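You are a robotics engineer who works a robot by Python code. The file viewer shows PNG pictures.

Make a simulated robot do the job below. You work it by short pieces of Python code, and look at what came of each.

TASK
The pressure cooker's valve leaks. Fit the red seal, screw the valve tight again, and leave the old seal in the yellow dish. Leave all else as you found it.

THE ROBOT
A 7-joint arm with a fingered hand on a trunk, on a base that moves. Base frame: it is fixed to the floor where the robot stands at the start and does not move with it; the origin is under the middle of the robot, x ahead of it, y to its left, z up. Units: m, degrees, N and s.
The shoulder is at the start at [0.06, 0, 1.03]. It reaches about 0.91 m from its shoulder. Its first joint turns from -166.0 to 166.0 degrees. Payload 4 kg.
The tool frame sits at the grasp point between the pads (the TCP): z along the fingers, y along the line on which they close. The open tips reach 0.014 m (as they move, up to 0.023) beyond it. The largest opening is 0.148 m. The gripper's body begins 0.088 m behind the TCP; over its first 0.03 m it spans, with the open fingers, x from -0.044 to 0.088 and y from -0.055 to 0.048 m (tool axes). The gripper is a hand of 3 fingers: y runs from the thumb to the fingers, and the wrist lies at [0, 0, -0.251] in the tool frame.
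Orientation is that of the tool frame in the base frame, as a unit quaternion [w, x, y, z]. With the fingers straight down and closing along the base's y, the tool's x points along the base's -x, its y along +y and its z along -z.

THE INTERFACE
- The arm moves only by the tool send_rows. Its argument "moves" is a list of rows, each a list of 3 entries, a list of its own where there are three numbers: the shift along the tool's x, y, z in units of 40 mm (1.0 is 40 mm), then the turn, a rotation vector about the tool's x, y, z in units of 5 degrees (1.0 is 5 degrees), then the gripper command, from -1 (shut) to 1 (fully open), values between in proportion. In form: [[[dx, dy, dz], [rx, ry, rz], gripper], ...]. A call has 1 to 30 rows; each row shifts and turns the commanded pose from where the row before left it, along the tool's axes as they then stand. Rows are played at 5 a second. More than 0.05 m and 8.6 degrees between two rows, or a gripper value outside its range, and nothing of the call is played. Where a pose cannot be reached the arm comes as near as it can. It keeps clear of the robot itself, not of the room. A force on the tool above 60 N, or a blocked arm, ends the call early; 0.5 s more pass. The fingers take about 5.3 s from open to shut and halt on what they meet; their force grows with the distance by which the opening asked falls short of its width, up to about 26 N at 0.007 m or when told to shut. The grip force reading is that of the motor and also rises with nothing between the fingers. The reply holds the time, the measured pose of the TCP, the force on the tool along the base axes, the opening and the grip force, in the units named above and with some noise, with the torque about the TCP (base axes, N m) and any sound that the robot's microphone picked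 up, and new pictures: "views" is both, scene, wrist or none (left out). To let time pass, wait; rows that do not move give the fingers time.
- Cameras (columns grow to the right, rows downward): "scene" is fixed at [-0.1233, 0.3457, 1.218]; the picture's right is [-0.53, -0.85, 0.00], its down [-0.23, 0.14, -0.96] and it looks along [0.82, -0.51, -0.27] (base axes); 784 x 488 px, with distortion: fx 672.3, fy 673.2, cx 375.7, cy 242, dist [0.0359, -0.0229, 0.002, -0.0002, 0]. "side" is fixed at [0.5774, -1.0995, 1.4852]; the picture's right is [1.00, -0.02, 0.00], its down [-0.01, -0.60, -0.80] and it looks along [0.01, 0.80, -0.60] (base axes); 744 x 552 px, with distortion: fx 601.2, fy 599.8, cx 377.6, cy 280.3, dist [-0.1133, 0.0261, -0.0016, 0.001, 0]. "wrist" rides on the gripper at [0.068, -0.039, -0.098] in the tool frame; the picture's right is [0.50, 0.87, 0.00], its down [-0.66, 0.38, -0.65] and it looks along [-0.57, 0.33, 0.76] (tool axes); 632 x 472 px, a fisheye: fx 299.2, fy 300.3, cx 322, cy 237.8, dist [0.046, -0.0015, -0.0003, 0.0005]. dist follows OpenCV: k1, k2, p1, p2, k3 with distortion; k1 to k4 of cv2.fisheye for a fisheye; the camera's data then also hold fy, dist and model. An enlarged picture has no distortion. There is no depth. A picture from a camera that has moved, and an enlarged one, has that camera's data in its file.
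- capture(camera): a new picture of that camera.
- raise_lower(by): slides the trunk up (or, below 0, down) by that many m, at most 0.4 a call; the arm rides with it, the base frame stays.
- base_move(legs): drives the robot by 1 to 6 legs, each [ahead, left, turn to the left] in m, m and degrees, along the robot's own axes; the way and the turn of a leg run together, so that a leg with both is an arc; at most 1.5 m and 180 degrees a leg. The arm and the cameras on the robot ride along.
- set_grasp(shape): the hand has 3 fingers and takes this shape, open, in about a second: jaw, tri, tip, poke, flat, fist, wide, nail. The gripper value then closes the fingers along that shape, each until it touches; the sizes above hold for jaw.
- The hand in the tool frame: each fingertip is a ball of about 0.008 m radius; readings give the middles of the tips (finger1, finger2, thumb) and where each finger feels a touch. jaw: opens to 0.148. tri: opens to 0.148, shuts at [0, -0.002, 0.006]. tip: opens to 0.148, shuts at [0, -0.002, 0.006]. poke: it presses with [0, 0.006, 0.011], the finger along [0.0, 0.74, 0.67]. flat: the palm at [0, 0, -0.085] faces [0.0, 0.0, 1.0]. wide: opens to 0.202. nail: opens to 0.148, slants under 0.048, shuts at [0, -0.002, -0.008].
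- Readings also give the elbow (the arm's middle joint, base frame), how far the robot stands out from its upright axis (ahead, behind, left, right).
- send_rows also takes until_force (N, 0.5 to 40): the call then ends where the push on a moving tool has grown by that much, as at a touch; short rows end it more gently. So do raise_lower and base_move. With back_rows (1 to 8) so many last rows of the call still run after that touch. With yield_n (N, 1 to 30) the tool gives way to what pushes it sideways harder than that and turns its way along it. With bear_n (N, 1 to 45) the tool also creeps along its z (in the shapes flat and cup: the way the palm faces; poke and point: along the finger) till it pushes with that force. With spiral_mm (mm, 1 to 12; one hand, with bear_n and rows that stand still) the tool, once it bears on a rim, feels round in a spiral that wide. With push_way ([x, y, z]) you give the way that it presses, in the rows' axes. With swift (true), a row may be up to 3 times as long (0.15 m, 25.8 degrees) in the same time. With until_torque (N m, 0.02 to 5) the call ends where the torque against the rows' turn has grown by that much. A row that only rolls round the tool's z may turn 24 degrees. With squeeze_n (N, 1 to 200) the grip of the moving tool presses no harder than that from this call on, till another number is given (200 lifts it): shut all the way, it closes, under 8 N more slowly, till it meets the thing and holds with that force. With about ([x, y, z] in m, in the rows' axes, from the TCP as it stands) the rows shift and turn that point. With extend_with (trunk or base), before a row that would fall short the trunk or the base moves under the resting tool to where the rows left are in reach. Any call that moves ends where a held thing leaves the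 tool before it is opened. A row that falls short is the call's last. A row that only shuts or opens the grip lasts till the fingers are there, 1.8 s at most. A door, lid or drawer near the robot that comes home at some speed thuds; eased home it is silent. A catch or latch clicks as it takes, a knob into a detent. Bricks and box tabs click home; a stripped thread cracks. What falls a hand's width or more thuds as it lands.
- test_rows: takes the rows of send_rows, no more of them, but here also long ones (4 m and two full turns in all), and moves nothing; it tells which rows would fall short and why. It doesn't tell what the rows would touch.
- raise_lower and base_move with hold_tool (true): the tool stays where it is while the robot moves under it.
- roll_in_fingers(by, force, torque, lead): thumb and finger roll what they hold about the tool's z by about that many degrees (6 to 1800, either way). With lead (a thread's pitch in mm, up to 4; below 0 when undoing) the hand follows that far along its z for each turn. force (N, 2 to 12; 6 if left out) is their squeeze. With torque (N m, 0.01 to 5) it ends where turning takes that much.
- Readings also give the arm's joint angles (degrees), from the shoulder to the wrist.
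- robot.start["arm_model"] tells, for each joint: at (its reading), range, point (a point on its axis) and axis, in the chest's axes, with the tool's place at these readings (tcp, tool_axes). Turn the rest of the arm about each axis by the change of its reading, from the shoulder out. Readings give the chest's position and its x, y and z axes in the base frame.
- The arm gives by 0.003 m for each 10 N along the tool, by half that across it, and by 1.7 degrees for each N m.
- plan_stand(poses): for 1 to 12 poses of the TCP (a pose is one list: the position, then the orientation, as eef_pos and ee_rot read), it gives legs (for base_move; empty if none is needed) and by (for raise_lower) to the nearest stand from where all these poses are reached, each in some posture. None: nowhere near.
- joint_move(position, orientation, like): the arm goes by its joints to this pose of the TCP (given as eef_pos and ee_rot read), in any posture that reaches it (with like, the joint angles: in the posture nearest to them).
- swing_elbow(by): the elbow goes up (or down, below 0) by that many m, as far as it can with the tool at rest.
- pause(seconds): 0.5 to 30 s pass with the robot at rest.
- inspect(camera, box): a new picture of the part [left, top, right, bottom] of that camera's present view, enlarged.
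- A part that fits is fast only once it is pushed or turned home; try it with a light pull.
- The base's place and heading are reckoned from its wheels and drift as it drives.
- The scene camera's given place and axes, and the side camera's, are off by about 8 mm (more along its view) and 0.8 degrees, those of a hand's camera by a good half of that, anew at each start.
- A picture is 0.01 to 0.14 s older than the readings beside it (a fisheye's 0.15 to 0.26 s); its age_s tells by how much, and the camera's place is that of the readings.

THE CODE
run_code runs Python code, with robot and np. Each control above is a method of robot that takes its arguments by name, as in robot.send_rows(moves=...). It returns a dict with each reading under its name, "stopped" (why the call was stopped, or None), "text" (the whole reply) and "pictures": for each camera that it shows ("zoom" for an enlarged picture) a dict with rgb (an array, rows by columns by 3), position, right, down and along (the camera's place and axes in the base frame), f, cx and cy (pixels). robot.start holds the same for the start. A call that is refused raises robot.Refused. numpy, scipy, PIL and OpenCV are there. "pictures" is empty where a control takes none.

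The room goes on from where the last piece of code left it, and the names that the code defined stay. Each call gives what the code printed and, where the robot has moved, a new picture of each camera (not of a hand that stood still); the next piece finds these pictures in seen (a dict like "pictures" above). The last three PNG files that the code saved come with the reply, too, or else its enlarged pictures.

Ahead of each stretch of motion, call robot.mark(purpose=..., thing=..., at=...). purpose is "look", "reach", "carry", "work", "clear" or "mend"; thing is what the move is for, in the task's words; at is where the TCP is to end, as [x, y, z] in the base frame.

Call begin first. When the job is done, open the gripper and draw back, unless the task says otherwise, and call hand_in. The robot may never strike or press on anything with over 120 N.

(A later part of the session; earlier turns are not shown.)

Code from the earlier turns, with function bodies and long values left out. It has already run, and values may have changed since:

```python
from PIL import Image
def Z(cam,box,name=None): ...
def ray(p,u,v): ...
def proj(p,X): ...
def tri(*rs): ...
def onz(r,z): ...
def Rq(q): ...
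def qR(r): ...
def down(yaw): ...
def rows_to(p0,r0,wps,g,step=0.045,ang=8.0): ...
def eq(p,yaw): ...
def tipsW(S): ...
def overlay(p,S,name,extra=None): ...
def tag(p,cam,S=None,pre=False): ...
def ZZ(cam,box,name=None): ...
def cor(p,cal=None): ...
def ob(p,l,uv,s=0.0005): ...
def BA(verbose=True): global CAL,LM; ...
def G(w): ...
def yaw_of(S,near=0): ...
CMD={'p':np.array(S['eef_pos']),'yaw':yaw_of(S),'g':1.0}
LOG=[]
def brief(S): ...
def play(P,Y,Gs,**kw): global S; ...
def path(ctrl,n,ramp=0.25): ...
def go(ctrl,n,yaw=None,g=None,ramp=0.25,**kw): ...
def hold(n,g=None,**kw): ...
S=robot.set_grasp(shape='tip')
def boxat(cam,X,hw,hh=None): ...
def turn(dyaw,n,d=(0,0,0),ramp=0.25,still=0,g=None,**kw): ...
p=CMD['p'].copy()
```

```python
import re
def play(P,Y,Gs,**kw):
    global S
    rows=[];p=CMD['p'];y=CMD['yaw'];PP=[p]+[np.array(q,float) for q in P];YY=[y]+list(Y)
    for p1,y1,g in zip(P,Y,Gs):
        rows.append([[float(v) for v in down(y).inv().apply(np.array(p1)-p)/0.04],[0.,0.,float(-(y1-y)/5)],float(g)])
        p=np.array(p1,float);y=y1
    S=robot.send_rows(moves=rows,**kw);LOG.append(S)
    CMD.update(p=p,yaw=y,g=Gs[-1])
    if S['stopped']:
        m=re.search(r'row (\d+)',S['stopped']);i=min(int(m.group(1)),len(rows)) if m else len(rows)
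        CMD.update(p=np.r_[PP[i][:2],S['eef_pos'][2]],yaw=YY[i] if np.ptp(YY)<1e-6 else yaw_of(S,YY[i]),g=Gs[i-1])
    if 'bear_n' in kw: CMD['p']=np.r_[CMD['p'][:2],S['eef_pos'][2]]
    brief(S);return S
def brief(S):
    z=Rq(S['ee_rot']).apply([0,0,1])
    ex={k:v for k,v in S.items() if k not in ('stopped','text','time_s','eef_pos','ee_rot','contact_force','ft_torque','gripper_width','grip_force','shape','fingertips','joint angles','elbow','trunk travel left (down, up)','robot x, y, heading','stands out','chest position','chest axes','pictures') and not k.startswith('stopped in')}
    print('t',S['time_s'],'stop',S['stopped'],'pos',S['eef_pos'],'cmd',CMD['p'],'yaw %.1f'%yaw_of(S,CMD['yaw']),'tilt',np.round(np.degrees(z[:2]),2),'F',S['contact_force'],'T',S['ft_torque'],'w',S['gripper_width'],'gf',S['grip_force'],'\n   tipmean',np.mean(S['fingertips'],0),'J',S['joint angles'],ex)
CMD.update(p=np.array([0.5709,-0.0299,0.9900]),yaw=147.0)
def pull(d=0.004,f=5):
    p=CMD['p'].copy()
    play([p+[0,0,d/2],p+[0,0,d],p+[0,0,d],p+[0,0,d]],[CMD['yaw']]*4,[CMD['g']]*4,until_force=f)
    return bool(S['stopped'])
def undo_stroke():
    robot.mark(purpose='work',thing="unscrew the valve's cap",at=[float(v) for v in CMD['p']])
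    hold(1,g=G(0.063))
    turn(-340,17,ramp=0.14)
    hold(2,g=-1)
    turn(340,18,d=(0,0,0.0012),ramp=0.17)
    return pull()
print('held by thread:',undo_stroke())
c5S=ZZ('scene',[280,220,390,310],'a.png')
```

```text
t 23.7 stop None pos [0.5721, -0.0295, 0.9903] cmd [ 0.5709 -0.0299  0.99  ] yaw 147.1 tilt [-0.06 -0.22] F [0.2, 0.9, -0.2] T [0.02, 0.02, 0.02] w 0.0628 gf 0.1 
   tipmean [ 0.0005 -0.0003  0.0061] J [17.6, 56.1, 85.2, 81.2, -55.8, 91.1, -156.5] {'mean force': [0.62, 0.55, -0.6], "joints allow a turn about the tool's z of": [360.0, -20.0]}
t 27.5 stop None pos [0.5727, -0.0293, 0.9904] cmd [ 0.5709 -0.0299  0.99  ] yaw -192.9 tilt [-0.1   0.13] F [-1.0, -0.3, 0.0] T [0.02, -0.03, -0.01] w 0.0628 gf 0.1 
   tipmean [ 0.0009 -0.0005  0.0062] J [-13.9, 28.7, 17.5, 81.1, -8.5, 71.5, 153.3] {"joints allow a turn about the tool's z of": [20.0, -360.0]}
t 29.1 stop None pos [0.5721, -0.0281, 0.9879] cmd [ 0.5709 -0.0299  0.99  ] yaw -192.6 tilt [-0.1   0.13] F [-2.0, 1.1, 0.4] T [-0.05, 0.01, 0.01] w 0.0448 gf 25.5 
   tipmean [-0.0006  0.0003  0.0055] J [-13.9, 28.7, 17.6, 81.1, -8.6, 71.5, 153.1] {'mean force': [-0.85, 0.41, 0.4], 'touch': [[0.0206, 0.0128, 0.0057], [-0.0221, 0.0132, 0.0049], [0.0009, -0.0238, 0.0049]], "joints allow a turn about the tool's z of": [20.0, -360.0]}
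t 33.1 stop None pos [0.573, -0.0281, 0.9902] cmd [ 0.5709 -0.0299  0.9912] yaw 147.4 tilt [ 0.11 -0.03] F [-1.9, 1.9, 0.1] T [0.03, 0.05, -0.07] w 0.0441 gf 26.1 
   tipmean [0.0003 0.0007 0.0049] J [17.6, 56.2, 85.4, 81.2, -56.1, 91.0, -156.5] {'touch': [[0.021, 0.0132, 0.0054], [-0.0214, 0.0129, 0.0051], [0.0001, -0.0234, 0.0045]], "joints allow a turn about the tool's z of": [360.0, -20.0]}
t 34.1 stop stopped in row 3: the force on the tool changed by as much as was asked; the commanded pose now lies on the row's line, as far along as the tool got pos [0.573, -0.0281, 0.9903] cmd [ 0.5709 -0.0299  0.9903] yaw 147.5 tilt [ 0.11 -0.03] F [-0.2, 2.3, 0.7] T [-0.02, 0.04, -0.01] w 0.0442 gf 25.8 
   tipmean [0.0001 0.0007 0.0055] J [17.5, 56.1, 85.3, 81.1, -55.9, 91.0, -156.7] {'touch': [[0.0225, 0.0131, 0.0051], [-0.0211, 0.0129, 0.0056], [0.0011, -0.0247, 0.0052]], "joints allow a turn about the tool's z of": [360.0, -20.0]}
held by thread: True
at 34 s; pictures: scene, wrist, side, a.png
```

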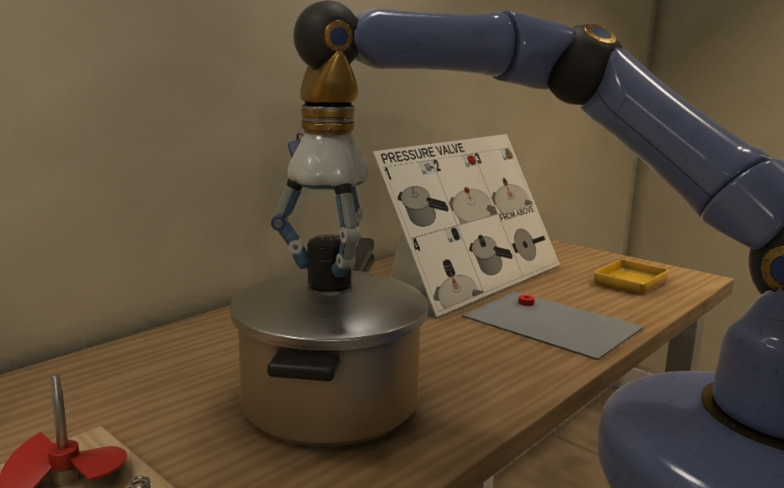

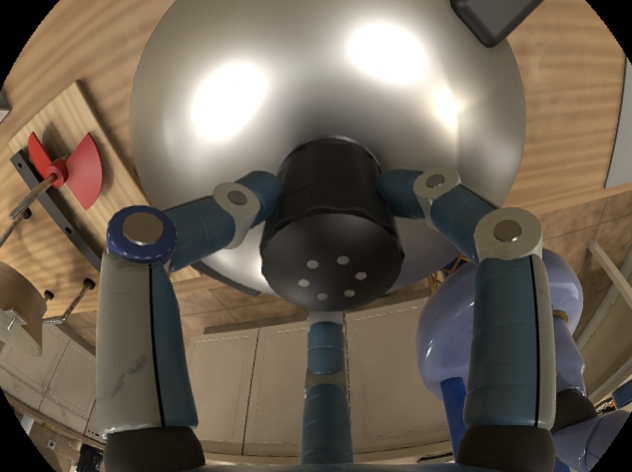

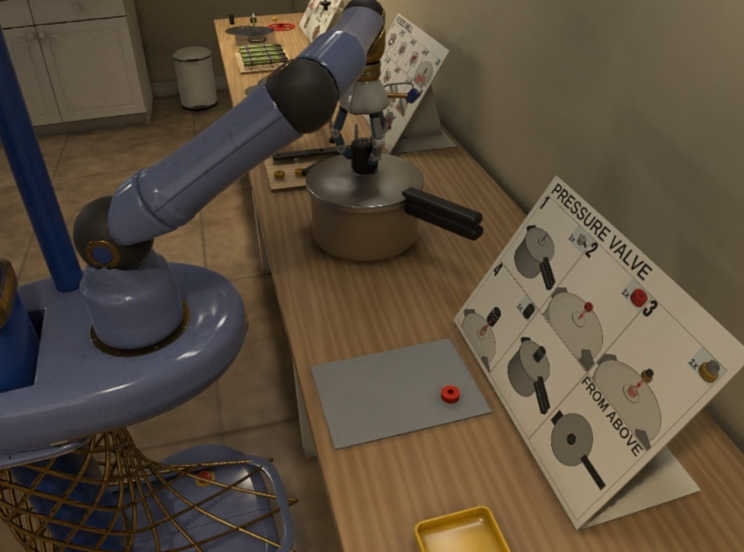

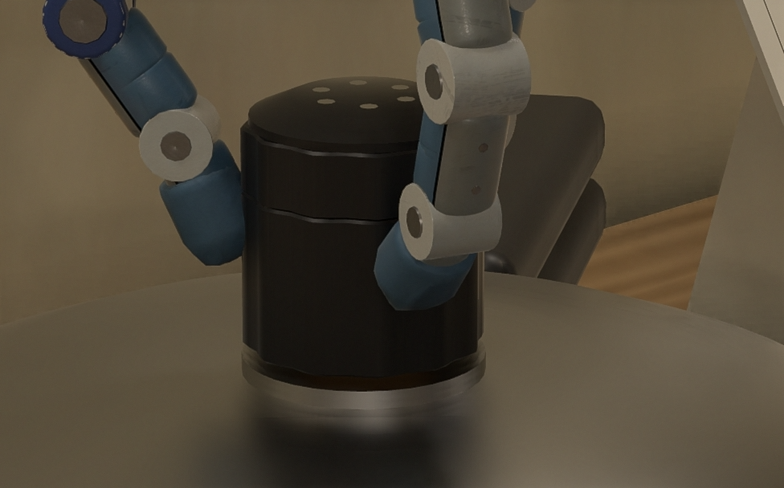

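```python
for s in LOG: print(s['time_s'],s['eef_pos'],s['chest position'],np.array(s['eef_pos'])-s['chest position'],s['chest axes'][2])
def sync(k=0.7,z=True):
    d=np.array(S['eef_pos'])-CMD['p']
    if not z: d[2]=0
    CMD['p']=CMD['p']+k*d; CMD['yaw']+=k*(yaw_of(S,CMD['yaw'])-CMD['yaw'])
V=np.array([0.5710,-0.0298])
def undo_stroke():
    robot.mark(purpose='work',thing="unscrew the valve's cap",at=[float(v) for v in CMD['p']])
    hold(1,g=G(0.063));sync()
    turn(-340,17,d=np.r_[V-CMD['p'][:2],0],ramp=0.14)
    hold(2,g=-1)
    turn(340,18,d=(0,0,0.0012),ramp=0.17)
    return pull()
print('held by thread:',undo_stroke())
c5S=ZZ('scene',[280,220,390,310],'a.png')
```

```text
10.2 [0.5706, -0.028, 1.045] [0.1508, -0.4018, 1.0312] [0.4198 0.3738 0.0138] [0.0, 0.0001, 1.0]
12.1 [0.5711, -0.0297, 0.9904] [0.1508, -0.4018, 1.0312] [ 0.4203  0.3721 -0.0408] [0.0, 0.0001, 1.0]
14.1 [0.5718, -0.0284, 0.989] [0.1511, -0.4015, 1.0311] [ 0.4207  0.3731 -0.0421] [0.0004, 0.0004, 1.0]
15.8 [0.5719, -0.0283, 0.9889] [0.1528, -0.4007, 1.0308] [ 0.4191  0.3724 -0.0419] [0.0009, 0.0007, 1.0]
18.3 [0.5695, -0.0319, 0.989] [0.1518, -0.4013, 1.029] [ 0.4177  0.3694 -0.04  ] [-0.0002, 0.0, 1.0]
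21.0 [0.5718, -0.0297, 0.9886] [0.1526, -0.4005, 1.0307] [ 0.4192  0.3708 -0.0421] [0.0007, 0.0002, 1.0]
22.0 [0.5719, -0.0298, 0.9886] [0.1523, -0.4004, 1.0307] [ 0.4196  0.3706 -0.0421] [0.0004, 0.0004, 1.0]
23.7 [0.5721, -0.0295, 0.9903] [0.1521, -0.4004, 1.0288] [ 0.42    0.3709 -0.0385] [0.0001, 0.0001, 1.0]
27.5 [0.5727, -0.0293, 0.9904] [0.1521, -0.4003, 1.0285] [ 0.4206  0.371  -0.0381] [0.0001, 0.0002, 1.0]
29.1 [0.5721, -0.0281, 0.9879] [0.1519, -0.4002, 1.0285] [ 0.4202  0.3721 -0.0406] [0.0, 0.0004, 1.0]
33.1 [0.573, -0.0281, 0.9902] [0.1521, -0.4001, 1.0285] [ 0.4209  0.372  -0.0383] [0.0001, 0.0004, 1.0]
34.1 [0.573, -0.0281, 0.9903] [0.1521, -0.4002, 1.0284] [ 0.4209  0.3721 -0.0381] [0.0001, 0.0004, 1.0]
t 35.3 stop None pos [0.5704, -0.0304, 0.9909] cmd [ 0.5709 -0.0299  0.9903] yaw 147.4 tilt [0. 0.] F [-0.5, 0.0, -0.7] T [0.02, 0.01, 0.0] w 0.0634 gf 0.0 
   tipmean [-0.     -0.      0.0057] J [17.6, 56.1, 85.3, 81.2, -55.9, 91.0, -156.5] {'mean force': [0.1, 1.08, 0.21], "joints allow a turn about the tool's z of": [360.0, -20.0]}
t 39.0 stop None pos [0.573, -0.0279, 0.9903] cmd [ 0.571  -0.0298  0.9907] yaw -192.9 tilt [0. 0.] F [-0.8, 0.3, 0.7] T [-0.03, 0.02, 0.0] w 0.0636 gf 0.0 
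   tipmean [-0.     -0.      0.0057] J [-14.1, 28.7, 17.6, 80.8, -8.9, 71.7, 153.5] {"joints allow a turn about the tool's z of": [20.0, -360.0]}
t 40.8 stop None pos [0.5734, -0.0276, 0.99] cmd [ 0.571  -0.0298  0.9907] yaw -192.7 tilt [ 0.11 -0.01] F [1.9, 1.4, 0.0] T [-0.01, 0.03, 0.06] w 0.0443 gf 26.3 
   tipmean [-0.0001  0.0019  0.005 ] J [-14.1, 28.8, 17.6, 80.7, -8.9, 71.8, 153.3] {'mean force': [-0.01, 0.21, 0.04], 'touch': [[0.0221, 0.0137, 0.0054], [-0.0242, 0.0132, 0.0047], [0.0003, -0.021, 0.0042]], "joints allow a turn about the tool's z of": [20.0, -360.0]}
t 44.8 stop None pos [0.5735, -0.0297, 0.9906] cmd [ 0.571  -0.0298  0.9919] yaw 147.5 tilt [ 0.22 -0.06] F [3.8, 1.1, -0.1] T [-0.02, 0.03, -0.04] w 0.0449 gf 26.4 
   tipmean [-0.0006  0.001   0.005 ] J [17.5, 55.6, 84.8, 81.2, -55.7, 90.7, -157.1] {'touch': [[0.0223, 0.013, 0.0045], [-0.0255, 0.0117, 0.0046], [0.0001, -0.0222, 0.0052]], "joints allow a turn about the tool's z of": [360.0, -20.0]}
t 45.8 stop stopped in row 3: the force on the tool changed by as much as was asked; the commanded pose now lies on the row's line, as far along as the tool got pos [0.5735, -0.0296, 0.9905] cmd [ 0.571  -0.0298  0.9905] yaw 147.6 tilt [ 0.19 -0.17] F [1.8, -2.0, 0.0] T [-0.03, 0.03, -0.01] w 0.0453 gf 26.6 
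   tipmean [-0.0007  0.0014  0.0051] J [17.2, 55.6, 84.6, 80.8, -55.6, 91.0, -157.3] {'touch': [[0.0221, 0.0131, 0.0052], [-0.0245, 0.0118, 0.0044], [-0.0001, -0.0222, 0.0056]], "joints allow a turn about the tool's z of": [360.0, -20.0]}
held by thread: True
at 46 s; pictures: scene, wrist, side, a.png
```

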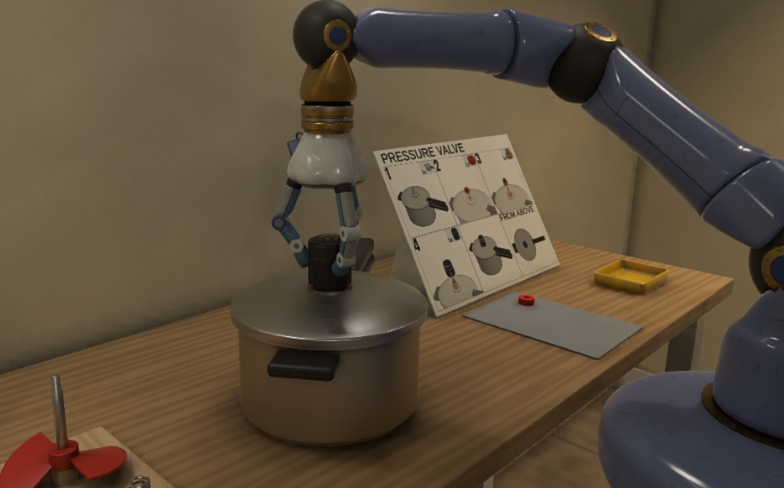

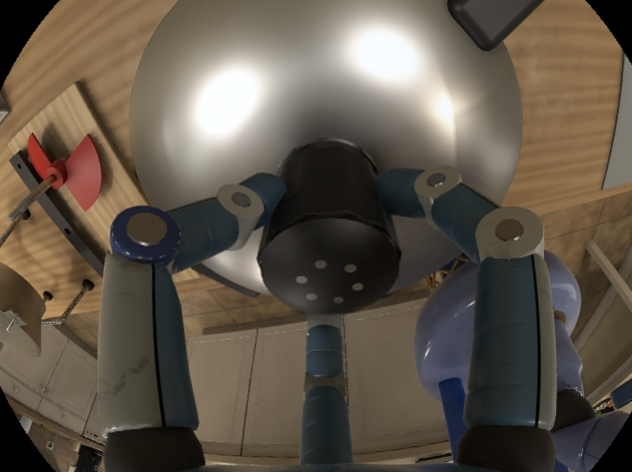

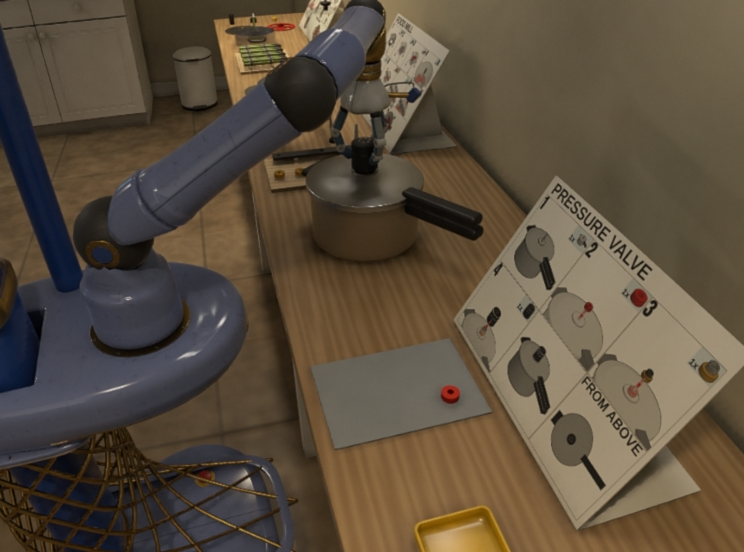

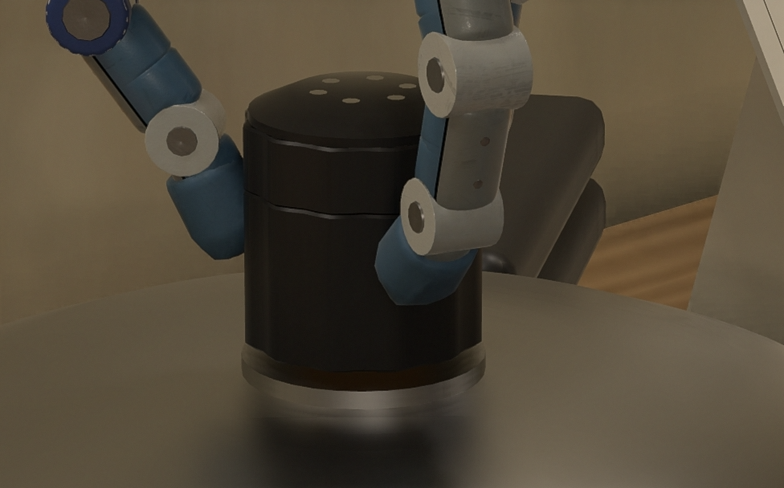

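```python
def undo_stroke():
    robot.mark(purpose='work',thing="unscrew the valve's cap",at=[float(v) for v in CMD['p']])
    hold(1,g=G(0.063));sync(0.3)
    turn(-340,17,d=np.r_[V-CMD['p'][:2],0],ramp=0.14)
    hold(2,g=-1)
    turn(340,18,d=(0,0,0.0012),ramp=0.17)
    return pull()
CMD['p']=CMD['p']+[0.0008,0.0005,0]
print('held by thread:',undo_stroke())
c5S=ZZ('scene',[280,220,390,310],'a.png')
```

```text
t 47.0 stop None pos [0.5727, -0.0278, 0.9913] cmd [ 0.5718 -0.0293  0.9905] yaw 147.5 tilt [ 0.33 -0.1 ] F [1.1, -0.4, -1.3] T [0.02, 0.01, 0.04] w 0.0634 gf 0.0 
   tipmean [0.0004 0.0006 0.0058] J [17.2, 55.6, 84.6, 80.8, -55.5, 90.9, -157.2] {'mean force': [1.18, -0.65, -0.41], "joints allow a turn about the tool's z of": [360.0, -20.0]}
t 50.8 stop None pos [0.5725, -0.0305, 0.9917] cmd [ 0.571  -0.0298  0.9907] yaw -192.7 tilt [ 0.33 -0.15] F [-0.6, 0.7, -0.4] T [0.0, 0.01, 0.01] w 0.0637 gf 0.1 
   tipmean [0.0004 0.0006 0.0058] J [-15.3, 28.2, 15.7, 81.1, -8.0, 71.6, 152.8] {"joints allow a turn about the tool's z of": [20.0, -360.0]}
t 52.3 stop None pos [0.5739, -0.0304, 0.9912] cmd [ 0.571  -0.0298  0.9907] yaw -192.6 tilt [ 0.2  -0.25] F [0.7, -0.3, -1.6] T [-0.04, 0.0, -0.04] w 0.047 gf 25.9 
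   tipmean [-0.0003 -0.0003  0.005 ] J [-15.3, 28.3, 15.7, 81.2, -8.1, 71.6, 152.6] {'mean force': [0.43, -0.24, 0.1], 'touch': [[0.0202, 0.0105, 0.0048], [-0.0221, 0.0136, 0.0041], [-0.0017, -0.0258, 0.0051]], "joints allow a turn about the tool's z of": [20.0, -360.0]}
t 56.3 stop None pos [0.574, -0.0295, 0.9912] cmd [ 0.571  -0.0298  0.9919] yaw 147.7 tilt [ 0.08 -0.14] F [3.6, -0.2, -0.1] T [0.02, 0.02, -0.05] w 0.0462 gf 26.2 
   tipmean [-0.0017  0.      0.0052] J [17.7, 55.2, 84.5, 81.1, -55.0, 90.6, -157.6] {'touch': [[0.0187, 0.012, 0.0054], [-0.0226, 0.0128, 0.0048], [-0.0026, -0.0253, 0.0047]], "joints allow a turn about the tool's z of": [360.0, -20.0]}
t 57.3 stop stopped in row 3: the force on the tool changed by as much as was asked; the commanded pose now lies on the row's line, as far along as the tool got pos [0.574, -0.0296, 0.9912] cmd [ 0.571  -0.0298  0.9912] yaw 147.8 tilt [ 0.08 -0.14] F [3.1, 1.7, -0.8] T [0.03, 0.0, 0.0] w 0.0462 gf 25.3 
   tipmean [-0.0017  0.      0.0052] J [17.7, 55.1, 84.4, 81.0, -54.9, 90.6, -157.8] {'touch': [[0.0191, 0.0123, 0.0055], [-0.0234, 0.0132, 0.0051], [-0.0017, -0.0254, 0.0055]], "joints allow a turn about the tool's z of": [360.0, -20.0]}
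held by thread: True
at 57 s; pictures: scene, wrist, side, a.png
```

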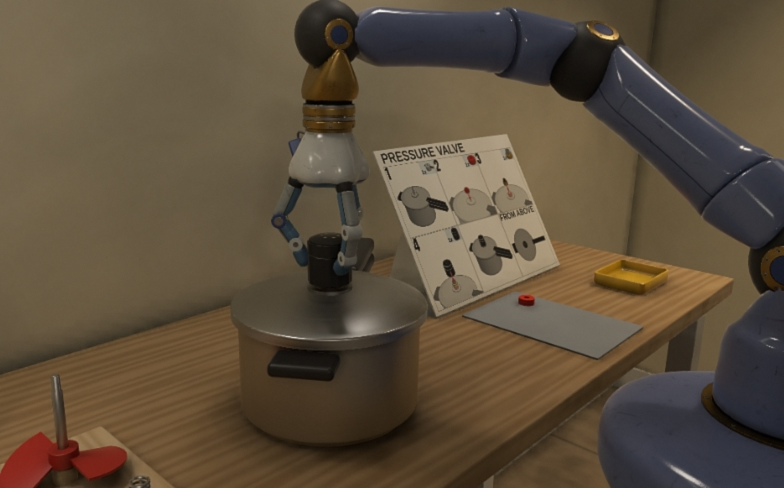

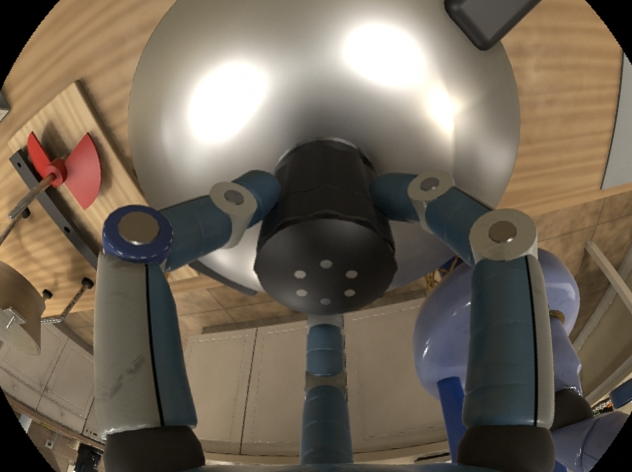

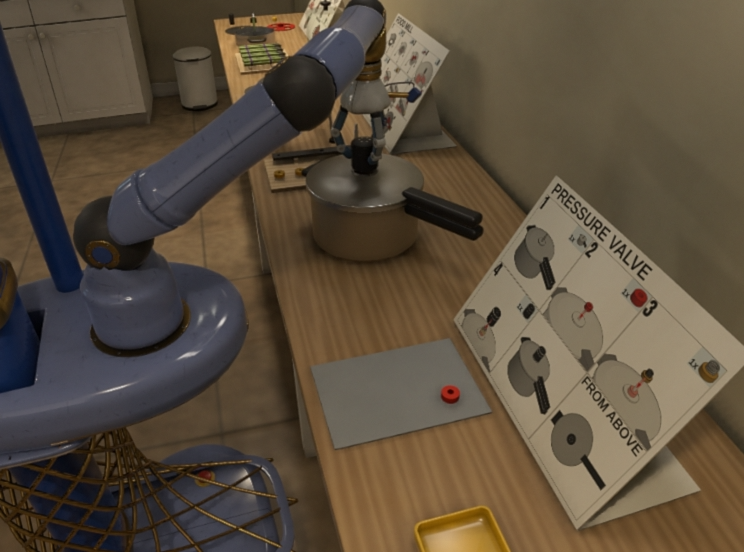

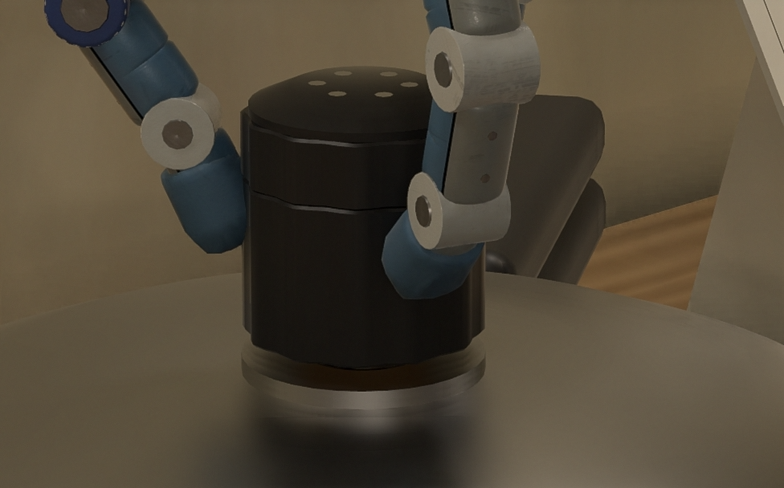

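```python
def undo_stroke(d):
    robot.mark(purpose='work',thing="unscrew the valve's cap",at=[float(v) for v in CMD['p']])
    hold(1,g=G(0.063))
    turn(-340,17,d=d,ramp=0.14)
    hold(2,g=-1)
    turn(340,18,d=(0,0,0.0012),ramp=0.17)
    return pull()
CMD['p']=np.array([0.5733,-0.0296,0.9915]);CMD['yaw']=147.5
print('held by thread:',undo_stroke([-0.001,0.0007,0]))
c5S=ZZ('scene',[280,220,390,310],'a.png');print(S['chest position'])
```

```text
t 58.5 stop None pos [0.5721, -0.0313, 0.9919] cmd [ 0.5733 -0.0296  0.9915] yaw 147.6 tilt [ 0.08 -0.14] F [0.0, 0.4, -0.6] T [0.02, -0.01, 0.02] w 0.0645 gf 0.1 
   tipmean [ 0.0002 -0.0003  0.0054] J [17.6, 55.0, 84.4, 81.1, -54.8, 90.7, -157.6] {'mean force': [1.54, 0.24, -0.92], "joints allow a turn about the tool's z of": [360.0, -20.0]}
t 62.3 stop None pos [0.5726, -0.0308, 0.992] cmd [ 0.5723 -0.0289  0.9915] yaw -192.7 tilt [ 0.33 -0.15] F [-0.4, 0.5, 0.3] T [-0.02, -0.01, -0.02] w 0.0641 gf 0.1 
   tipmean [ 0.0005 -0.0001  0.0054] J [-15.6, 28.0, 15.2, 81.1, -7.7, 71.7, 152.3] {"joints allow a turn about the tool's z of": [20.0, -360.0]}
t 64.4 stop None pos [0.5721, -0.0308, 0.9914] cmd [ 0.5723 -0.0289  0.9915] yaw -192.5 tilt [ 0.1  -0.13] F [-0.1, -0.7, -0.4] T [-0.04, 0.04, 0.04] w 0.0458 gf 26.0 
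   tipmean [-0.0006  0.0009  0.0052] J [-15.5, 28.1, 15.2, 81.1, -7.7, 71.8, 152.1] {'mean force': [0.05, -0.07, 0.1], 'touch': [[0.0212, 0.0121, 0.0051], [-0.0223, 0.0113, 0.0053], [0.0007, -0.0241, 0.0051]], "joints allow a turn about the tool's z of": [20.0, -360.0]}
t 68.5 stop None pos [0.571, -0.0313, 0.9953] cmd [ 0.5723 -0.0289  0.9927] yaw 147.6 tilt [0. 0.] F [-0.7, -1.2, -0.9] T [0.04, 0.02, -0.05] w 0.0463 gf 25.5 
   tipmean [-0.0004  0.0006  0.0052] J [17.6, 54.9, 84.5, 81.0, -54.6, 90.8, -157.6] {'touch': [[0.0212, 0.0113, 0.0053], [-0.0228, 0.0117, 0.0047], [0.0001, -0.0243, 0.0051]], "joints allow a turn about the tool's z of": [360.0, -20.0]}
t 69.5 stop None pos [0.5711, -0.0321, 0.9982] cmd [ 0.5723 -0.0289  0.9967] yaw 147.5 tilt [ 0.05 -0.25] F [0.6, 0.5, -1.6] T [-0.04, -0.04, -0.01] w 0.0463 gf 26.2 
   tipmean [-0.001  -0.      0.0054] J [17.6, 54.6, 84.6, 80.7, -54.3, 91.1, -157.7] {'mean force': [0.12, 0.02, -0.68], 'touch': [[0.0209, 0.0106, 0.0049], [-0.0223, 0.0118, 0.0046], [0.0004, -0.0251, 0.0054]], "joints allow a turn about the tool's z of": [360.0, -20.0]}
held by thread: False
[0.1509, -0.4019, 1.0297]
at 70 s; pictures: scene, wrist, side, a.png
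```

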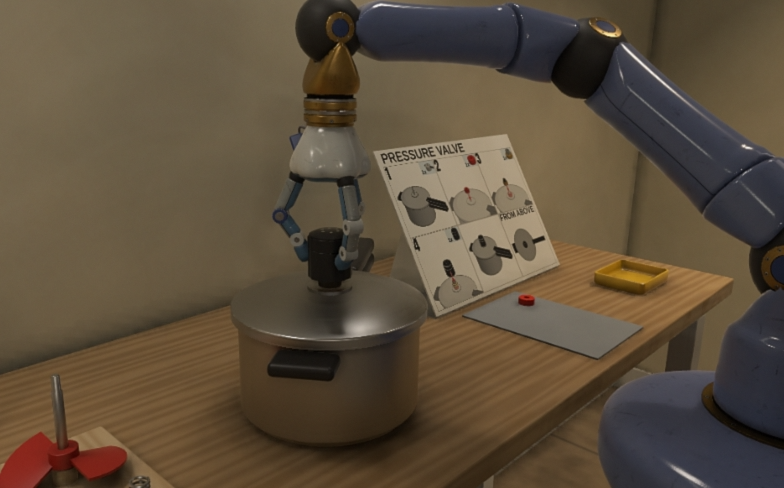

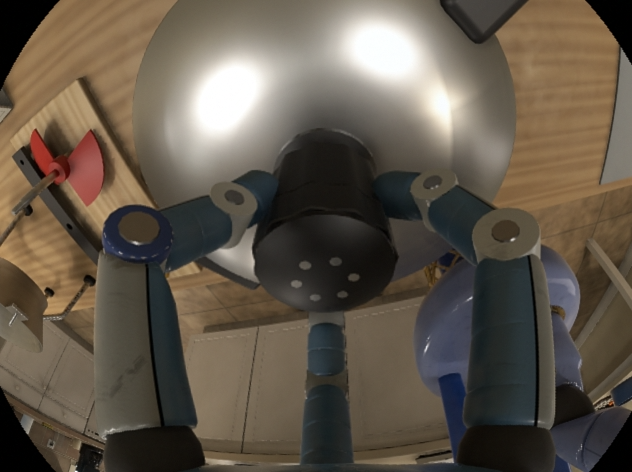

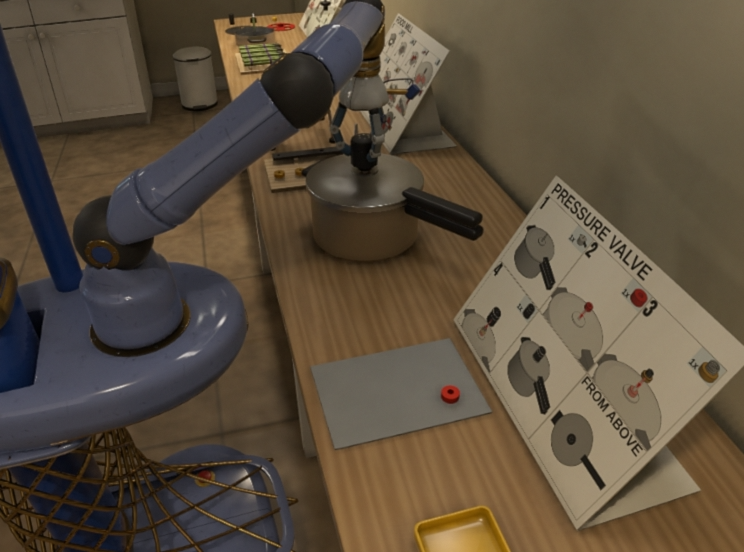

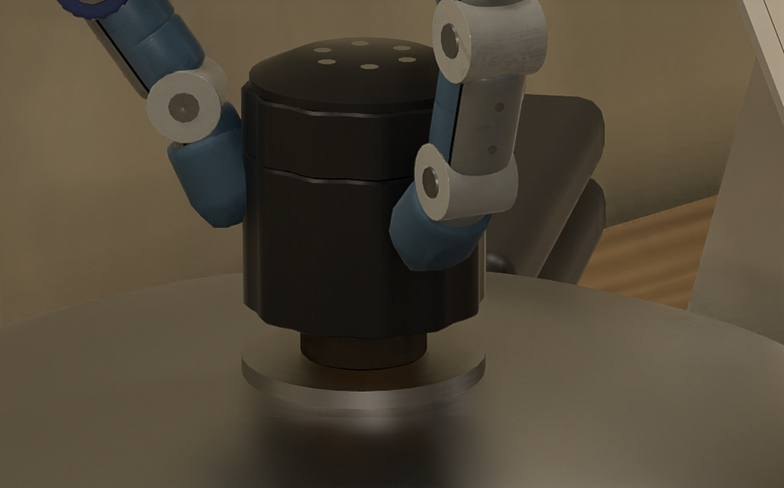

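```python
Sfree=S;freeW=ZZ('wrist',[235,110,415,330]);freeD=ZZ('side',[320,115,420,205]);freeS=c5S
CMD['p']=np.array([0.5713,-0.0308,0.998]);CMD['yaw']=147.5
CAPXY=np.array([0.548,-0.50])
robot.mark(purpose='carry',thing="the valve's cap, to the mat",at=[0.548,-0.50,0.837])
go([CMD['p']+[0,0,0.058]],8,ramp=0.3)
a=ZZ('scene',[275,190,395,310],'a.png');b=ZZ('side',[320,105,420,195],'b.png')
```

```text
t 72.0 stop None pos [0.5714, -0.0306, 1.0554] cmd [ 0.5713 -0.0308  1.056 ] yaw 147.5 tilt [ 0.05 -0.25] F [0.4, 0.4, 0.1] T [0.01, 0.01, 0.01] w 0.0463 gf 26.0 
   tipmean [-0.0009 -0.0002  0.0053] J [14.9, 50.9, 85.5, 72.1, -51.4, 97.9, -161.0] {'touch': [[0.0207, 0.0105, 0.005], [-0.0236, 0.013, 0.0055], [0.0001, -0.0254, 0.0043]], "joints allow a turn about the tool's z of": [360.0, -20.0]}
at 72 s; pictures: scene, wrist, side, a.png, b.png
```

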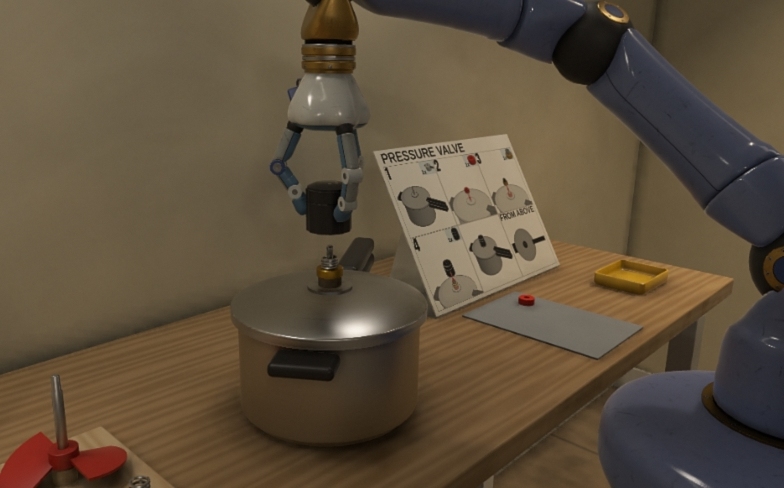

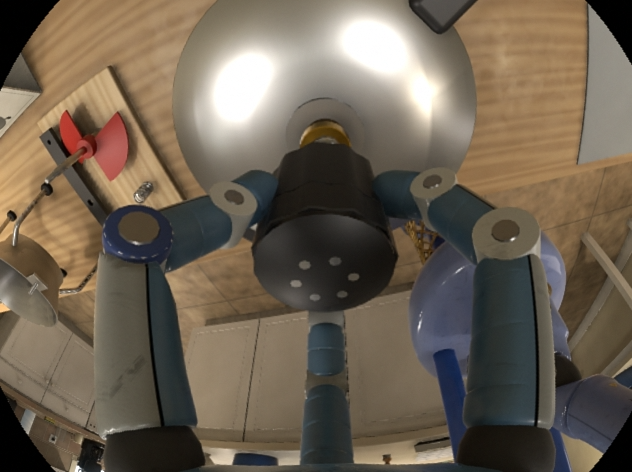

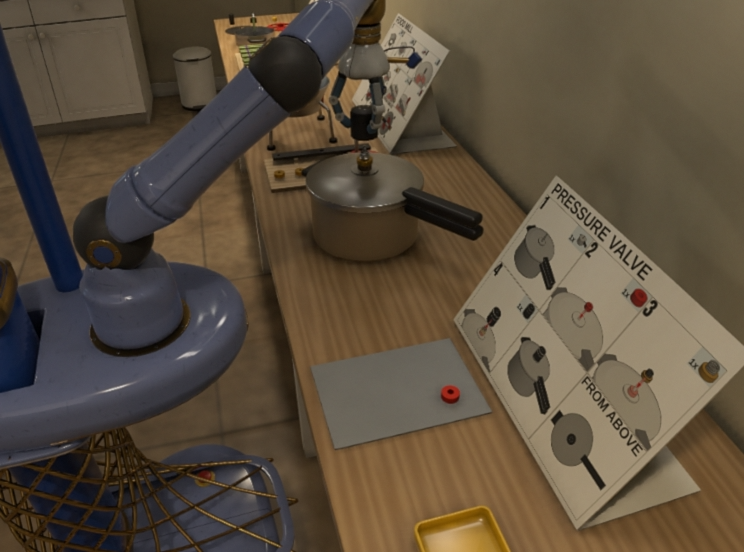

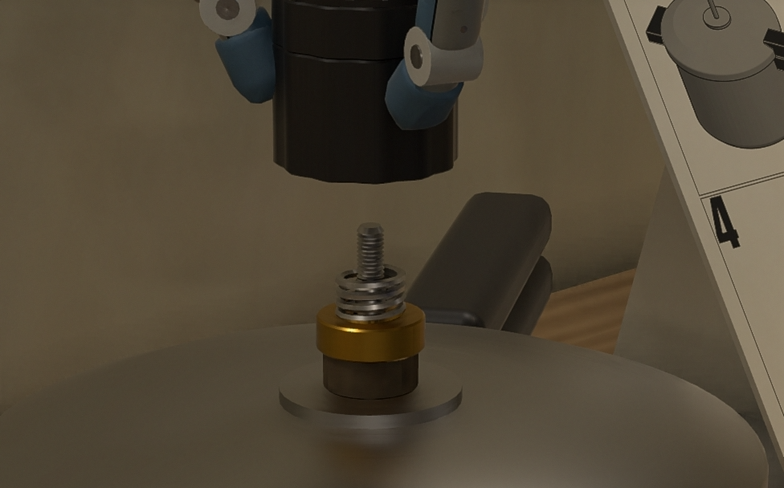

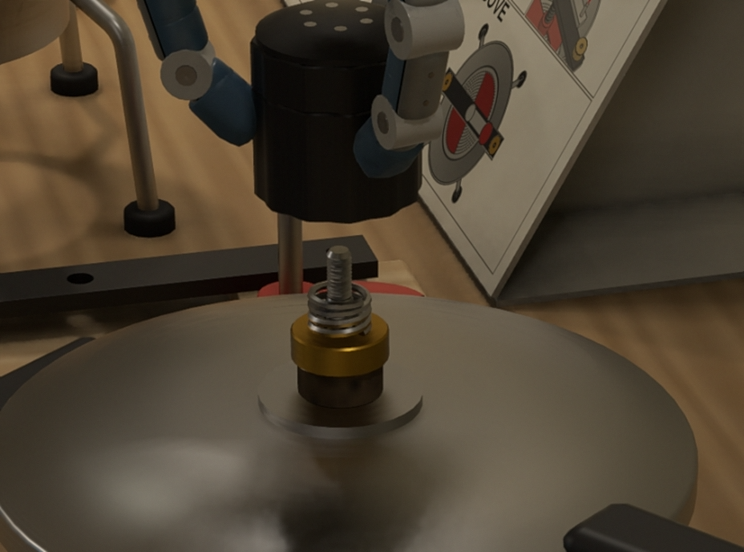

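```python
vS=ZZ('scene',[265,225,395,306]);vD=ZZ('side',[320,125,420,195]);liftS=a;liftD=b;Slift=S;liftW=ZZ('wrist',[255,80,395,220])
go([[0.55,-0.25,1.07],[0.548,-0.50,1.04],[0.548,-0.50,0.95],[0.548,-0.50,0.848]],30,yaw=-60,ramp=0.17)
def touch(dz,f=3,step=0.003):
    n=int(np.ceil(dz/step));p=CMD['p'].copy()
    return play([p-[0,0,dz*(i+1)/n] for i in range(n)],[CMD['yaw']]*n,[CMD['g']]*n,until_force=f)
touch(0.02,3)
a=ZZ('side',[300,310,440,420],'a.png');Image.fromarray(vS['rgb']).save('b.png');Image.fromarray(vD['rgb']).save('c.png')
```

```text
t 78.5 stop None pos [0.5462, -0.4993, 0.8475] cmd [ 0.548 -0.5    0.848] yaw -59.6 tilt [ 0.4  -0.23] F [0.8, 1.0, -0.5] T [0.02, 0.01, 0.01] w 0.0468 gf 25.9 
   tipmean [-0.0006 -0.001   0.0051] J [84.4, 27.9, 55.3, 126.3, -35.1, 42.2, -17.2] {'touch': [[0.0211, 0.01, 0.0047], [-0.0224, 0.0097, 0.0056], [-0.0006, -0.0253, 0.0042]], "joints allow a turn about the tool's z of": [280.0, -180.0]}
t 80.3 stop stopped in row 7: the force on the tool changed by as much as was asked; the commanded pose now lies on the row's line, as far along as the tool got pos [0.5487, -0.4991, 0.8354] cmd [ 0.548  -0.5     0.8354] yaw -59.6 tilt [ 0.36 -0.07] F [-0.1, 0.4, -0.3] T [0.02, -0.02, 0.02] w 0.047 gf 25.6 
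   tipmean [-0.0006 -0.001   0.0051] J [82.2, 29.5, 52.8, 126.5, -37.2, 40.6, -15.6] {'touch': [[0.0211, 0.0101, 0.0047], [-0.0227, 0.0108, 0.005], [-0.0003, -0.0252, 0.0049]], "joints allow a turn about the tool's z of": [280.0, -180.0]}
at 80 s; pictures: scene, wrist, side, a.png, b.png, c.png
```

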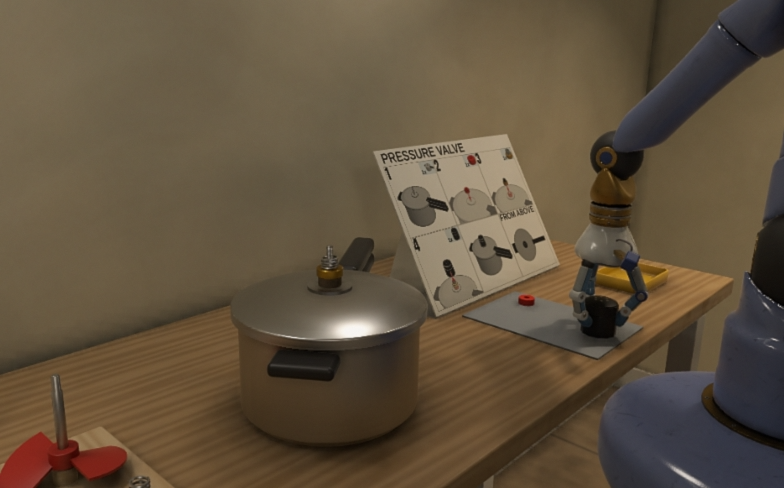

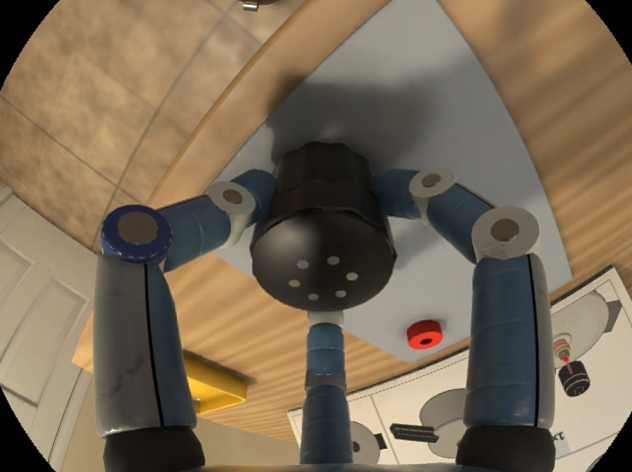

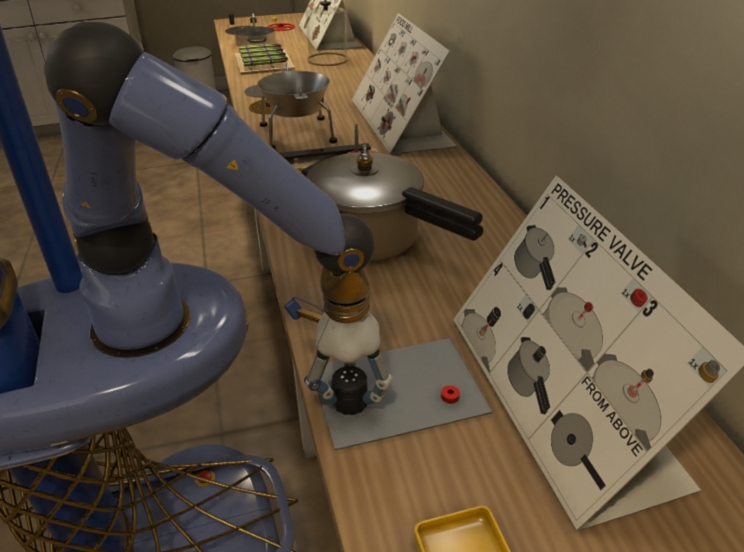

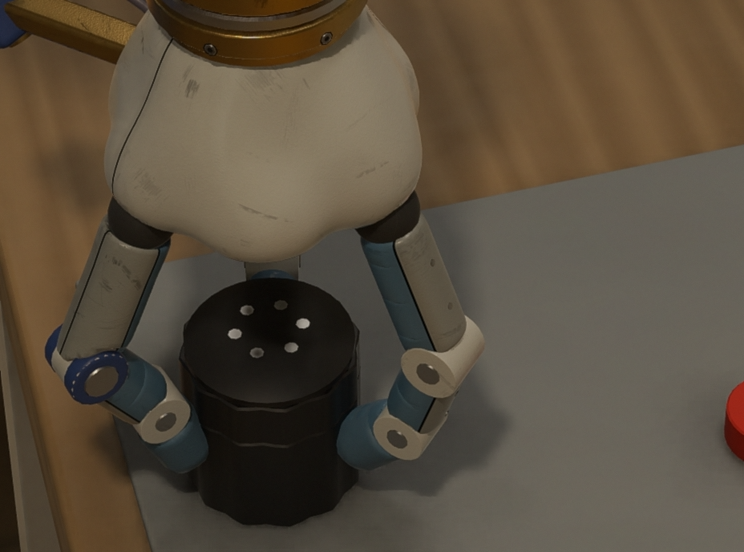

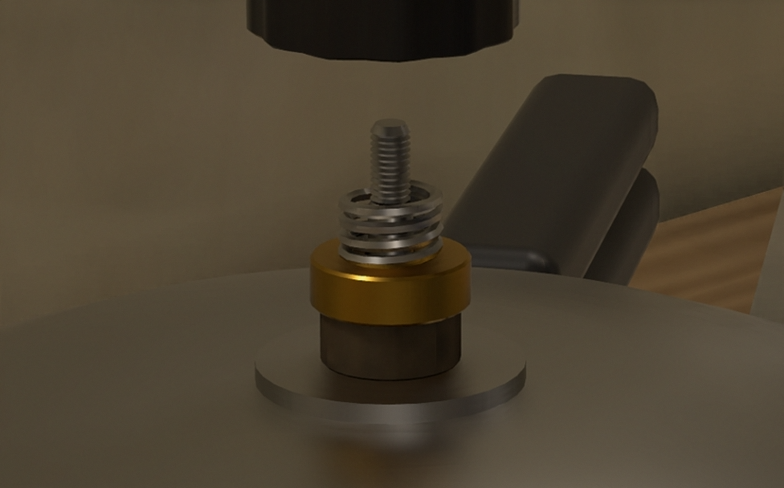

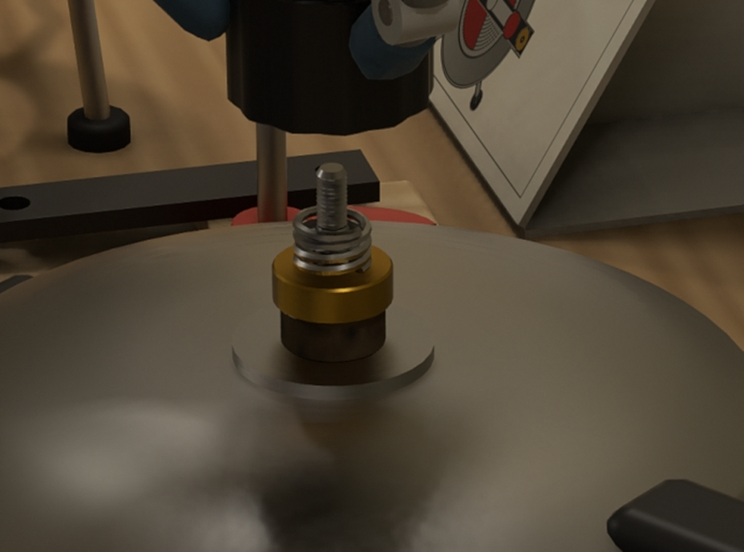

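```python
Scap=S;capset=dict(CMD);capsetD=a;capsetW=ZZ('wrist',[235,110,415,330]);sW=ZZ('wrist',[380,290,470,380],'a.png');capsetS=ZZ('scene',[540,270,670,351],'b.png');Image.fromarray(capsetW['rgb']).save('c.png')
top,e=tri(ray(cor(vS),390.5,122),ray(cor(vD),331,167));print('stem top',top,e)
def zfront(p,uv,C,r):
    o,d=ray(cor(p),*uv);h=np.linalg.norm(np.array(C[:2])-o[:2])-r
    return o[2]+d[2]*h/np.linalg.norm(d[:2])
k=((top-[0,0,0.035]-cor(vS)['position'])@cor(vS)['along'])/vS['f'];print('dia brass',161*k,'seal',140*k,'seat',271*k,'stem',40*k,'spring',104*k)
print('brass top',zfront(vS,(390,278),top,0.016),'bottom',zfront(vS,(390,324),top,0.016),'seal bottom',zfront(vS,(390,379),top,0.014),'seat',zfront(vS,(390,404),top,0.027),'spring top',zfront(vS,(390,190),top,0),'cap bottom',zfront(vS,(390,61),top,0.027))
```

```text
stem top [ 0.5702 -0.0301  1.0059] [0.0, 0.0]
dia brass 0.03188814649573269 seal 0.027728823039767557 seat 0.053675078884121485 stem 0.007922520868505017 spring 0.020598554258113043
brass top 0.9790411309508946 bottom 0.9696532450064432 seal bottom 0.9576475308217558 seat 0.9571228773245739 spring top 0.992036971937179 cap bottom 1.025459666081088
at 80 s; pictures: a.png, b.png, c.png
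```

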